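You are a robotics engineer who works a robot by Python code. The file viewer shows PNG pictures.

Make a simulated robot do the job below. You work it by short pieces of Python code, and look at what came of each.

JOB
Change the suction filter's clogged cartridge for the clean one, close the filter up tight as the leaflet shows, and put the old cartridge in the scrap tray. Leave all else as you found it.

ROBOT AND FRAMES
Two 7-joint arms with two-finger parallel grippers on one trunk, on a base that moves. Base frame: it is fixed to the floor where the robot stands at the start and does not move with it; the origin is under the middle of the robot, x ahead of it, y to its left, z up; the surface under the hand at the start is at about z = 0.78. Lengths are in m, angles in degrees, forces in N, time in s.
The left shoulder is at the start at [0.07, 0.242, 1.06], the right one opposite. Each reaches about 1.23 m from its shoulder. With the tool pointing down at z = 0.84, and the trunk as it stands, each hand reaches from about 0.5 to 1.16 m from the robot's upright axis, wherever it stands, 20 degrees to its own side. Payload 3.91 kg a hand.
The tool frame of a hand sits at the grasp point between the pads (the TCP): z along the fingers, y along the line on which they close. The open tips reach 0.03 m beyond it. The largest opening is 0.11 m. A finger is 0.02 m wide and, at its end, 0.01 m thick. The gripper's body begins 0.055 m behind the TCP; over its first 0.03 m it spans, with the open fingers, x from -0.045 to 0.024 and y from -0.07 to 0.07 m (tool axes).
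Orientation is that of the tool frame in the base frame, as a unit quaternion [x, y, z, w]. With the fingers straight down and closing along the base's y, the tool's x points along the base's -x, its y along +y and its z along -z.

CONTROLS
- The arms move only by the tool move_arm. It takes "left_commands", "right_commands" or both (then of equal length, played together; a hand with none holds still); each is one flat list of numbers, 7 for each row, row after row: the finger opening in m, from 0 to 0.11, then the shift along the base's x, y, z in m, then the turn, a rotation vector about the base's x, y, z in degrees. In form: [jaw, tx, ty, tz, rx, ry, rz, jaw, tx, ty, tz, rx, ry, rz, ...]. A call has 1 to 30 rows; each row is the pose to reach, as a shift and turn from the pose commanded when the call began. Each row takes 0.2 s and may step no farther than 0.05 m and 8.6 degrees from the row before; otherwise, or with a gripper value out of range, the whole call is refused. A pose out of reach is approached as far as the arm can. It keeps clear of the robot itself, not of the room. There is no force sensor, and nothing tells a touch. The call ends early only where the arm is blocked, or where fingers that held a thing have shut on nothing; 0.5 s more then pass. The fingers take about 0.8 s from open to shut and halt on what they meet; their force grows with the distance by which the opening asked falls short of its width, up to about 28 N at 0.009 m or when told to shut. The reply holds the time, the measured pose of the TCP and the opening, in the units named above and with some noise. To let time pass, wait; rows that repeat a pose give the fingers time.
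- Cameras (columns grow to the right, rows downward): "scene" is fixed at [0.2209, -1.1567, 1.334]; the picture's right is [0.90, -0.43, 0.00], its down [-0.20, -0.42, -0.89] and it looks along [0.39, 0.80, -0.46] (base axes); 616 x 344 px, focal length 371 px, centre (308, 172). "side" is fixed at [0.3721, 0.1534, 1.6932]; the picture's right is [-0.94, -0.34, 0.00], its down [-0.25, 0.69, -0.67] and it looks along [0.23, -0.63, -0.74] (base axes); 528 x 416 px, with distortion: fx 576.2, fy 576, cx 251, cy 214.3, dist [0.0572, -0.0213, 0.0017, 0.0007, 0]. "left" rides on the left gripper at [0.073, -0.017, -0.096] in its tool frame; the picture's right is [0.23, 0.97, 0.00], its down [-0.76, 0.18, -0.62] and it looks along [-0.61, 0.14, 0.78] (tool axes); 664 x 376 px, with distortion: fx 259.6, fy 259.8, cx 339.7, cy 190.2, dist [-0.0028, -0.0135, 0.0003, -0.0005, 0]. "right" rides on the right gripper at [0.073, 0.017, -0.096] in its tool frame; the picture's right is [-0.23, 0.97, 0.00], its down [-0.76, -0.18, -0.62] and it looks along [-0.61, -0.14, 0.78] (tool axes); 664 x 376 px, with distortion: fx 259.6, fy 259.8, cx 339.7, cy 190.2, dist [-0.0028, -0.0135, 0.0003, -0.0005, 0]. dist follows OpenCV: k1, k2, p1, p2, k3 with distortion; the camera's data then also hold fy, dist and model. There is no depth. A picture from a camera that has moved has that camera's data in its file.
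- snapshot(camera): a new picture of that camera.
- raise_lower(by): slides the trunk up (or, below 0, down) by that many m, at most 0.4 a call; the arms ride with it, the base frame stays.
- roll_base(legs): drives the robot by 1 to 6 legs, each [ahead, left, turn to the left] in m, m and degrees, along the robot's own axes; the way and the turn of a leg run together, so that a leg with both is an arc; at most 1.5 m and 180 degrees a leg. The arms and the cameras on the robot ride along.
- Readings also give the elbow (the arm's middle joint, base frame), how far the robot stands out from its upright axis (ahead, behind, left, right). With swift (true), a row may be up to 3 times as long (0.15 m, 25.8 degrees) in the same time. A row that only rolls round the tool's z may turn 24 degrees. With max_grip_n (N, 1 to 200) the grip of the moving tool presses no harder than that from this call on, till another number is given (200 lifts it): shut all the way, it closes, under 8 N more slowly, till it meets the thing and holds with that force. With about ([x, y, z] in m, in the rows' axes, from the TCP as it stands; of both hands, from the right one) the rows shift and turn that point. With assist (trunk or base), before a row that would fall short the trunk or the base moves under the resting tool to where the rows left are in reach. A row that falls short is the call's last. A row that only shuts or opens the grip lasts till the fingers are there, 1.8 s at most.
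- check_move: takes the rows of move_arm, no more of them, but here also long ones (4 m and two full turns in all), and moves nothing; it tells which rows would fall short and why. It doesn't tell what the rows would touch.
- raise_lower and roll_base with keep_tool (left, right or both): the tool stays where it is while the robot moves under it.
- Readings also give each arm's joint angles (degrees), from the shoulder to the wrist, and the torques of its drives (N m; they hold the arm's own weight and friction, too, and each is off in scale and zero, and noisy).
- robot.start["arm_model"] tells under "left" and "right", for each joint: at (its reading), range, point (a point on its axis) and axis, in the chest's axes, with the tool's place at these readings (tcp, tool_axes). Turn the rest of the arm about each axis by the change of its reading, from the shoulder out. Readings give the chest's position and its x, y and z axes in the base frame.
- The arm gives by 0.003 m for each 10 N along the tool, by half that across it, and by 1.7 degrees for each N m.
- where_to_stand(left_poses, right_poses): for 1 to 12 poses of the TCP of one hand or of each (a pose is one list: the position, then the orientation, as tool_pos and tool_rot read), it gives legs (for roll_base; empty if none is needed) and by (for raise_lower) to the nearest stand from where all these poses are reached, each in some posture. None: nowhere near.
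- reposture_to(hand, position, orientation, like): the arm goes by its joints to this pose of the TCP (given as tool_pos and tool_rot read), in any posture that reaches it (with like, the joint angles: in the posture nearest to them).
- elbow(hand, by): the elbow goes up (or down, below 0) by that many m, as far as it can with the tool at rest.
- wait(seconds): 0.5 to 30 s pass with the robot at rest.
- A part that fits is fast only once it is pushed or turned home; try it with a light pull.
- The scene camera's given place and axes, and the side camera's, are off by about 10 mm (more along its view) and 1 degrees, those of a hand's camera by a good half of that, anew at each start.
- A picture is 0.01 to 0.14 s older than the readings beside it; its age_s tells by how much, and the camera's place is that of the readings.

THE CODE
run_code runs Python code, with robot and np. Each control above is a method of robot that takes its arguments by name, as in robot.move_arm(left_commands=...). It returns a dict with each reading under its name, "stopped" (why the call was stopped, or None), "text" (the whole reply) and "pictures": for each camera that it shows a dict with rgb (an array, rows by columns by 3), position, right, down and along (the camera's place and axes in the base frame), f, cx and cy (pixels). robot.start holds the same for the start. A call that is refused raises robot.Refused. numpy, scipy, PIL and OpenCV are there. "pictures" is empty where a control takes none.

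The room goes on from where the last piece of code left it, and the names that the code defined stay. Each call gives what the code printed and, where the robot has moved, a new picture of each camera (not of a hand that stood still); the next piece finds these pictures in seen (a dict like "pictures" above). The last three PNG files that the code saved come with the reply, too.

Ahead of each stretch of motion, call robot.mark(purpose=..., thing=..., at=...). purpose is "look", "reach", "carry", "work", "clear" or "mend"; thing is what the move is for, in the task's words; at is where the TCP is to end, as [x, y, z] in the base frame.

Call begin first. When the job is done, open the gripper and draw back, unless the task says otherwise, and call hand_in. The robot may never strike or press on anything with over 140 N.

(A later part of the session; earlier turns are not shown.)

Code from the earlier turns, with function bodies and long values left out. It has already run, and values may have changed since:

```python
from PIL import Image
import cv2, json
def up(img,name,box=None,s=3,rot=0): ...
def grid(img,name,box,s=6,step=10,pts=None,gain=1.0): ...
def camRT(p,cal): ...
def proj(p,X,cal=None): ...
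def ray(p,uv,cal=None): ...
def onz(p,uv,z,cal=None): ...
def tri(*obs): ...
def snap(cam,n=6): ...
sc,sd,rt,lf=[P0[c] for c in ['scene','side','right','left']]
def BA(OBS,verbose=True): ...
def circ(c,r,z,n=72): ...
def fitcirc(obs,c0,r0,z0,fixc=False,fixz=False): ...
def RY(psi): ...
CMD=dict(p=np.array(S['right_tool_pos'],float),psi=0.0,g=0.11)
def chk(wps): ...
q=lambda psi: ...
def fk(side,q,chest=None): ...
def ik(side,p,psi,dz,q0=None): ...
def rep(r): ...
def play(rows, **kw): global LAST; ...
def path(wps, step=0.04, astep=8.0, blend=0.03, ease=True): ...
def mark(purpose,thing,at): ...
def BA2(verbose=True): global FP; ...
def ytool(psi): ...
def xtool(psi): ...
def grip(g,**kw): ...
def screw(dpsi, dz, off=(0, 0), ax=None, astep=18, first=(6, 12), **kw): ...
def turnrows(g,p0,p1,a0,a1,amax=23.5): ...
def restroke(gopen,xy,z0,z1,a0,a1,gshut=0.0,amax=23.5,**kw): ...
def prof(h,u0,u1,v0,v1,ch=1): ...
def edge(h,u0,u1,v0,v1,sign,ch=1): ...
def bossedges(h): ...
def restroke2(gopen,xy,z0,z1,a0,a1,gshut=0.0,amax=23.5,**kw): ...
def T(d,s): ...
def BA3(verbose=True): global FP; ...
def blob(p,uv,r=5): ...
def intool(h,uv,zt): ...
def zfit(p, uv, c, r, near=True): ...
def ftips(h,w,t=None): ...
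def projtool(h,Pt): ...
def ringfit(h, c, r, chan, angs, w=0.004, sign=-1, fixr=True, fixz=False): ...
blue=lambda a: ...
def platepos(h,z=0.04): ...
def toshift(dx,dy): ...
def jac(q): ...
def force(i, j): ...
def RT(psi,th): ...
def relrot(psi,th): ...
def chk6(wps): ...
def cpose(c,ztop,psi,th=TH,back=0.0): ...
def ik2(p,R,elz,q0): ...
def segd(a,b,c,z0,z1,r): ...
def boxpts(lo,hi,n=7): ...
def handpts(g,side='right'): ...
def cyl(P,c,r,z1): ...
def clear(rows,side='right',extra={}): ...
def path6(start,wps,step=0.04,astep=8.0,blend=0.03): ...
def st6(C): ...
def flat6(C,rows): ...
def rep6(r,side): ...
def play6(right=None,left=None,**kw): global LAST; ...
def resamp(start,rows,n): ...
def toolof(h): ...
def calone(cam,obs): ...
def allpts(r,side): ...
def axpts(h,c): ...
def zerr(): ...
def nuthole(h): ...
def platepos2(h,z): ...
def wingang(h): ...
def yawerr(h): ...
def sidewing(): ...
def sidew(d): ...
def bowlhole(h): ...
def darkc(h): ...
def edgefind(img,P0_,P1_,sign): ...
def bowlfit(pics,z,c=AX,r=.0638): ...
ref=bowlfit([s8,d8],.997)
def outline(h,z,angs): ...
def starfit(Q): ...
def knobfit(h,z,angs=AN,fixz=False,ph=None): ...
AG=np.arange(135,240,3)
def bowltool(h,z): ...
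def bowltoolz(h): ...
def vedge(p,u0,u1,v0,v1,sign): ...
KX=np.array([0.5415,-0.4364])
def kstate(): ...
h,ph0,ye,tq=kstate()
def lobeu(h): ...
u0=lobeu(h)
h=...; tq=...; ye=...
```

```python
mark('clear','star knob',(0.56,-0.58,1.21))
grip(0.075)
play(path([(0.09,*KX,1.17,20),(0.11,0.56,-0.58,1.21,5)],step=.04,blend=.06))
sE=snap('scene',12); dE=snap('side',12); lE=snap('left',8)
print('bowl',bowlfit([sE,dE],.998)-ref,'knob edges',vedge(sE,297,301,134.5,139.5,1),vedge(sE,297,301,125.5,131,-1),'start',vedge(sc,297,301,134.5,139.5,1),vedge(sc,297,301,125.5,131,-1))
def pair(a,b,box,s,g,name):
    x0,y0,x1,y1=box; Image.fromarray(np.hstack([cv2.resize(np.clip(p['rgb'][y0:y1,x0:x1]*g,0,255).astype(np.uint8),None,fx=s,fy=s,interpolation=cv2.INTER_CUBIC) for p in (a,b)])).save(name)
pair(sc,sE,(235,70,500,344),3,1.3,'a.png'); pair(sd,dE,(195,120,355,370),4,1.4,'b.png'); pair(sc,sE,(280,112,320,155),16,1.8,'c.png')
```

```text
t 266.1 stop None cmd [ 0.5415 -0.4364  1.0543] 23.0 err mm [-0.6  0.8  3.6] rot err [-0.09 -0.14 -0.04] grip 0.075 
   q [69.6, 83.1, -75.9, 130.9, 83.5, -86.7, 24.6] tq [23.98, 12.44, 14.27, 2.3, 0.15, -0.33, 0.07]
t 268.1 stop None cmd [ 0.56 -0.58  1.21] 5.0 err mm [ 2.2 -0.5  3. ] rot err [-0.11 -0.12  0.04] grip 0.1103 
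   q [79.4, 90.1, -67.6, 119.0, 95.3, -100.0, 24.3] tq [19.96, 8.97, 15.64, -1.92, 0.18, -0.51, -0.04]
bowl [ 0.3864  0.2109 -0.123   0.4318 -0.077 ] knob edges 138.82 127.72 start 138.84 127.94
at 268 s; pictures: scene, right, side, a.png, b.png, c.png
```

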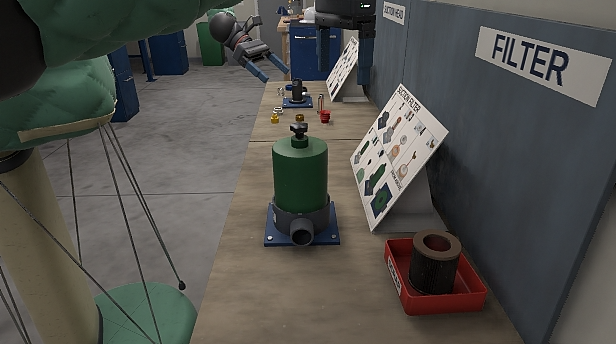

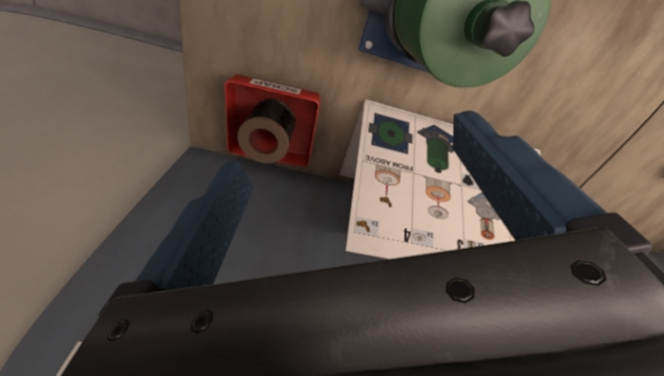

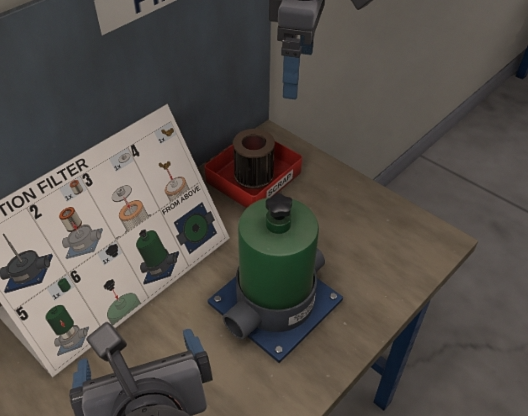

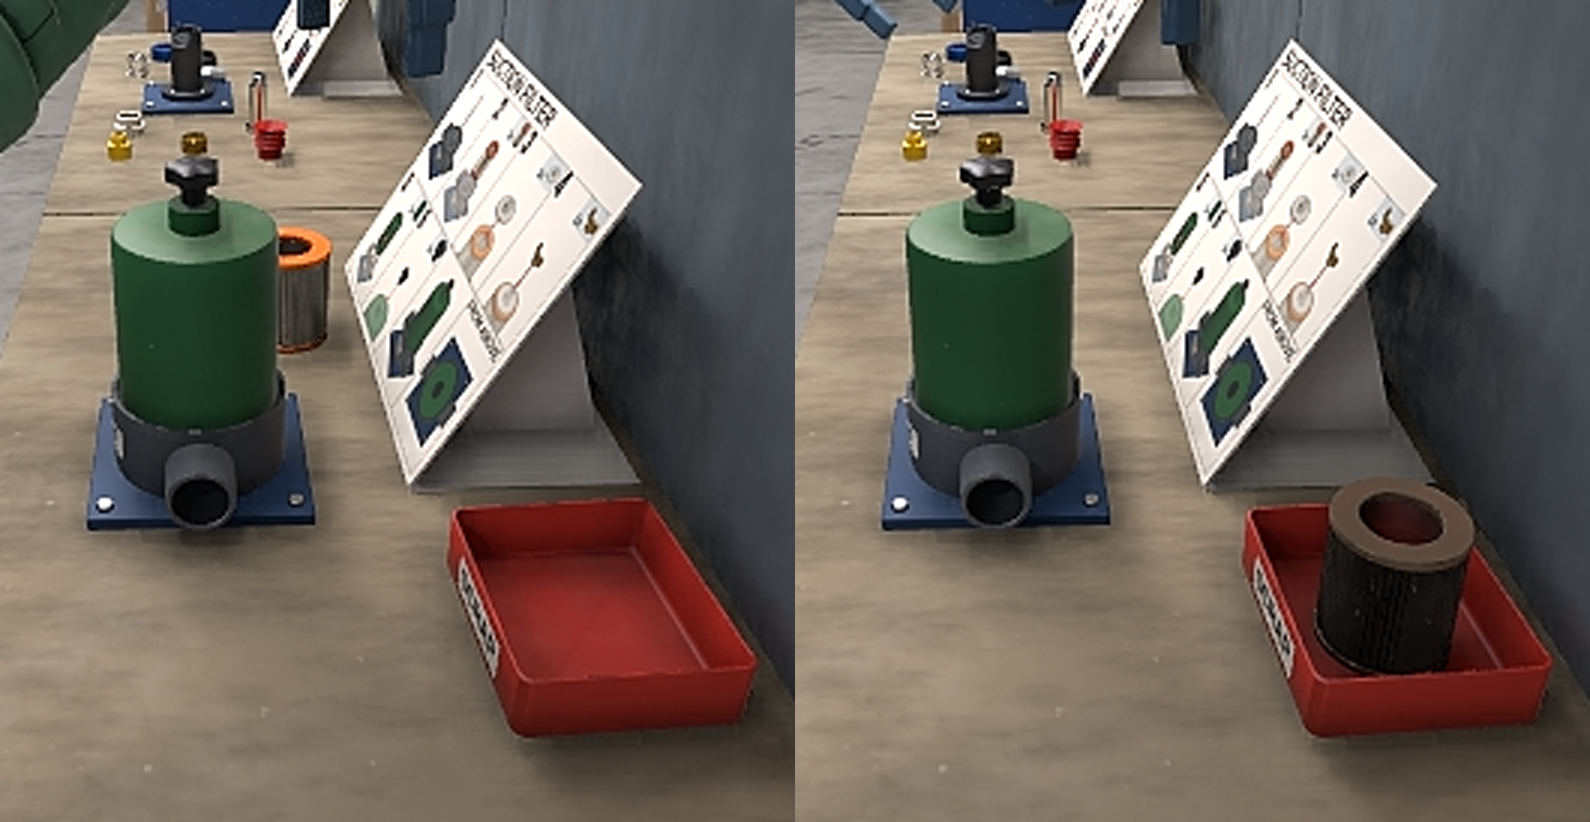

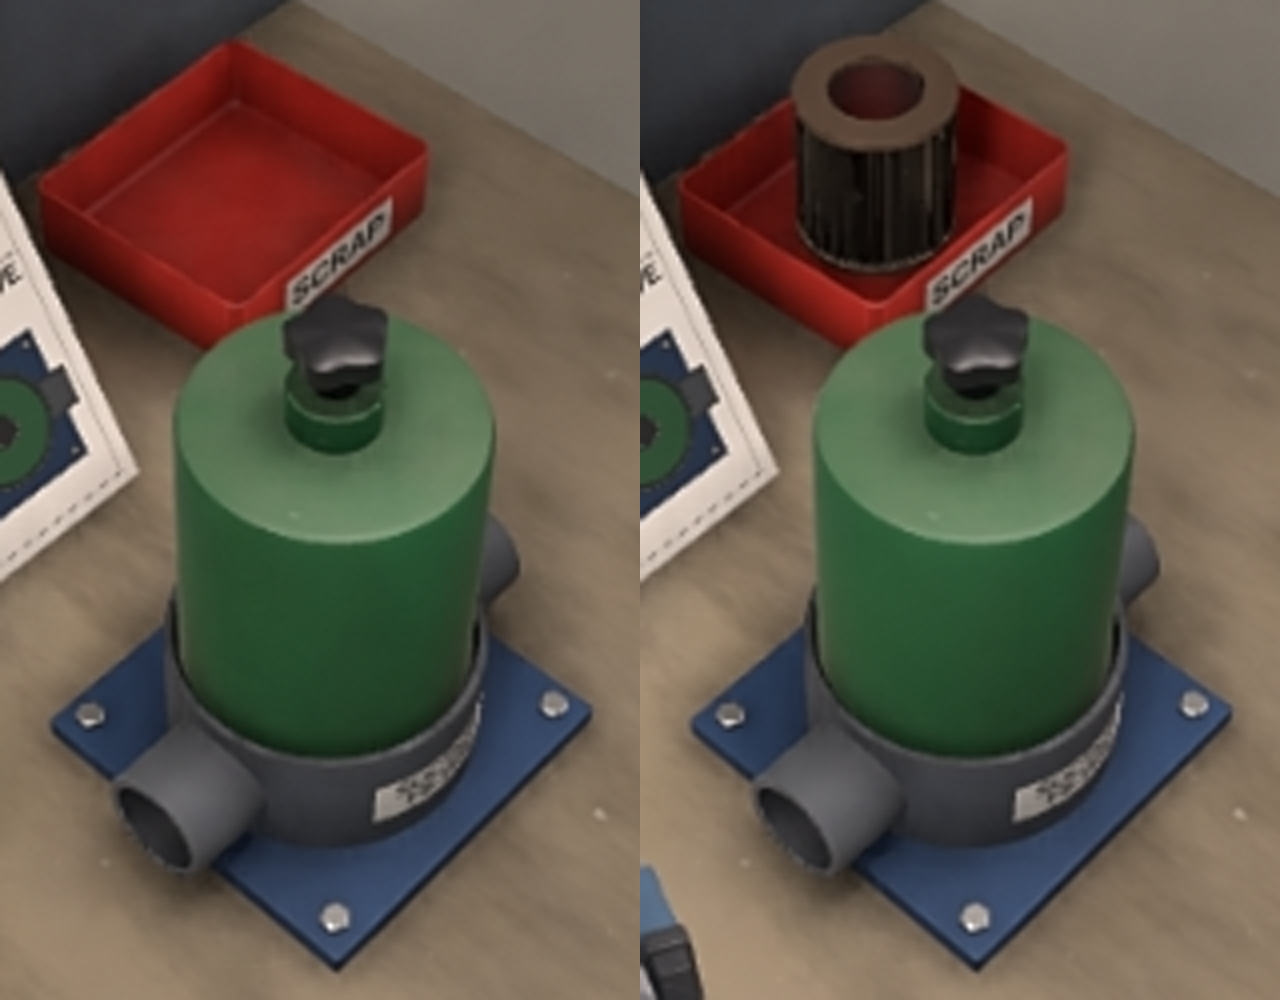

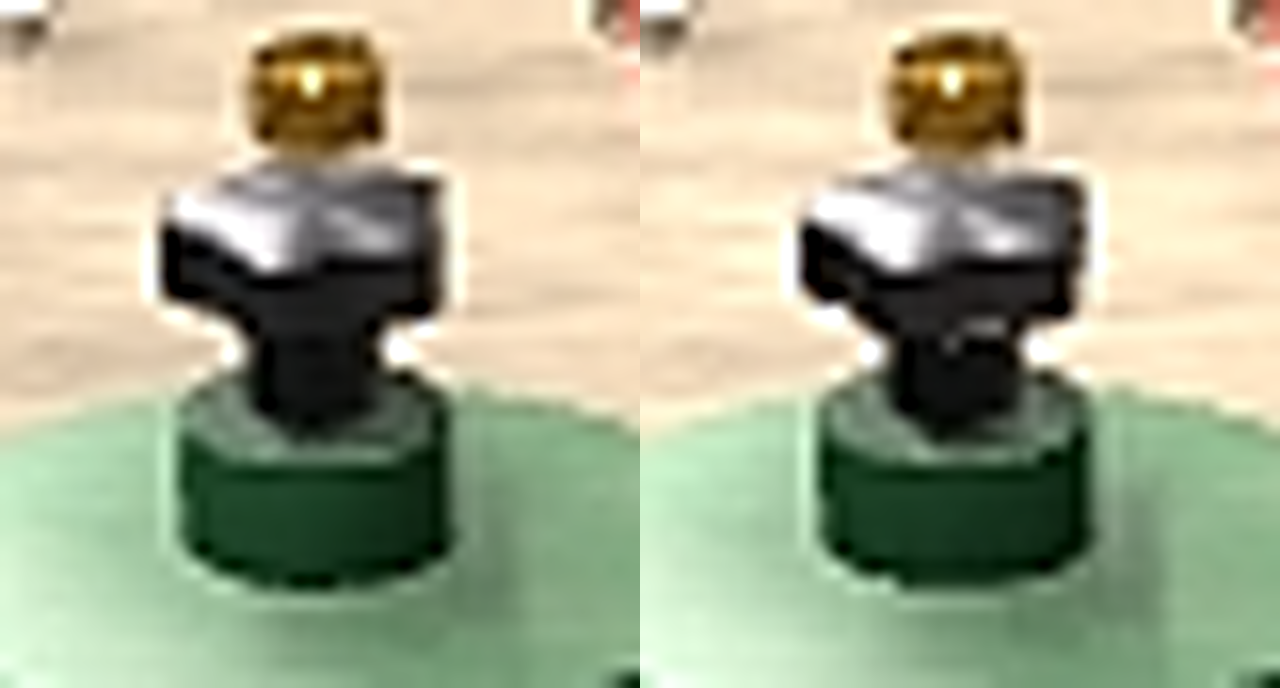

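Request:
hand_in()

```text
Handed in.
```

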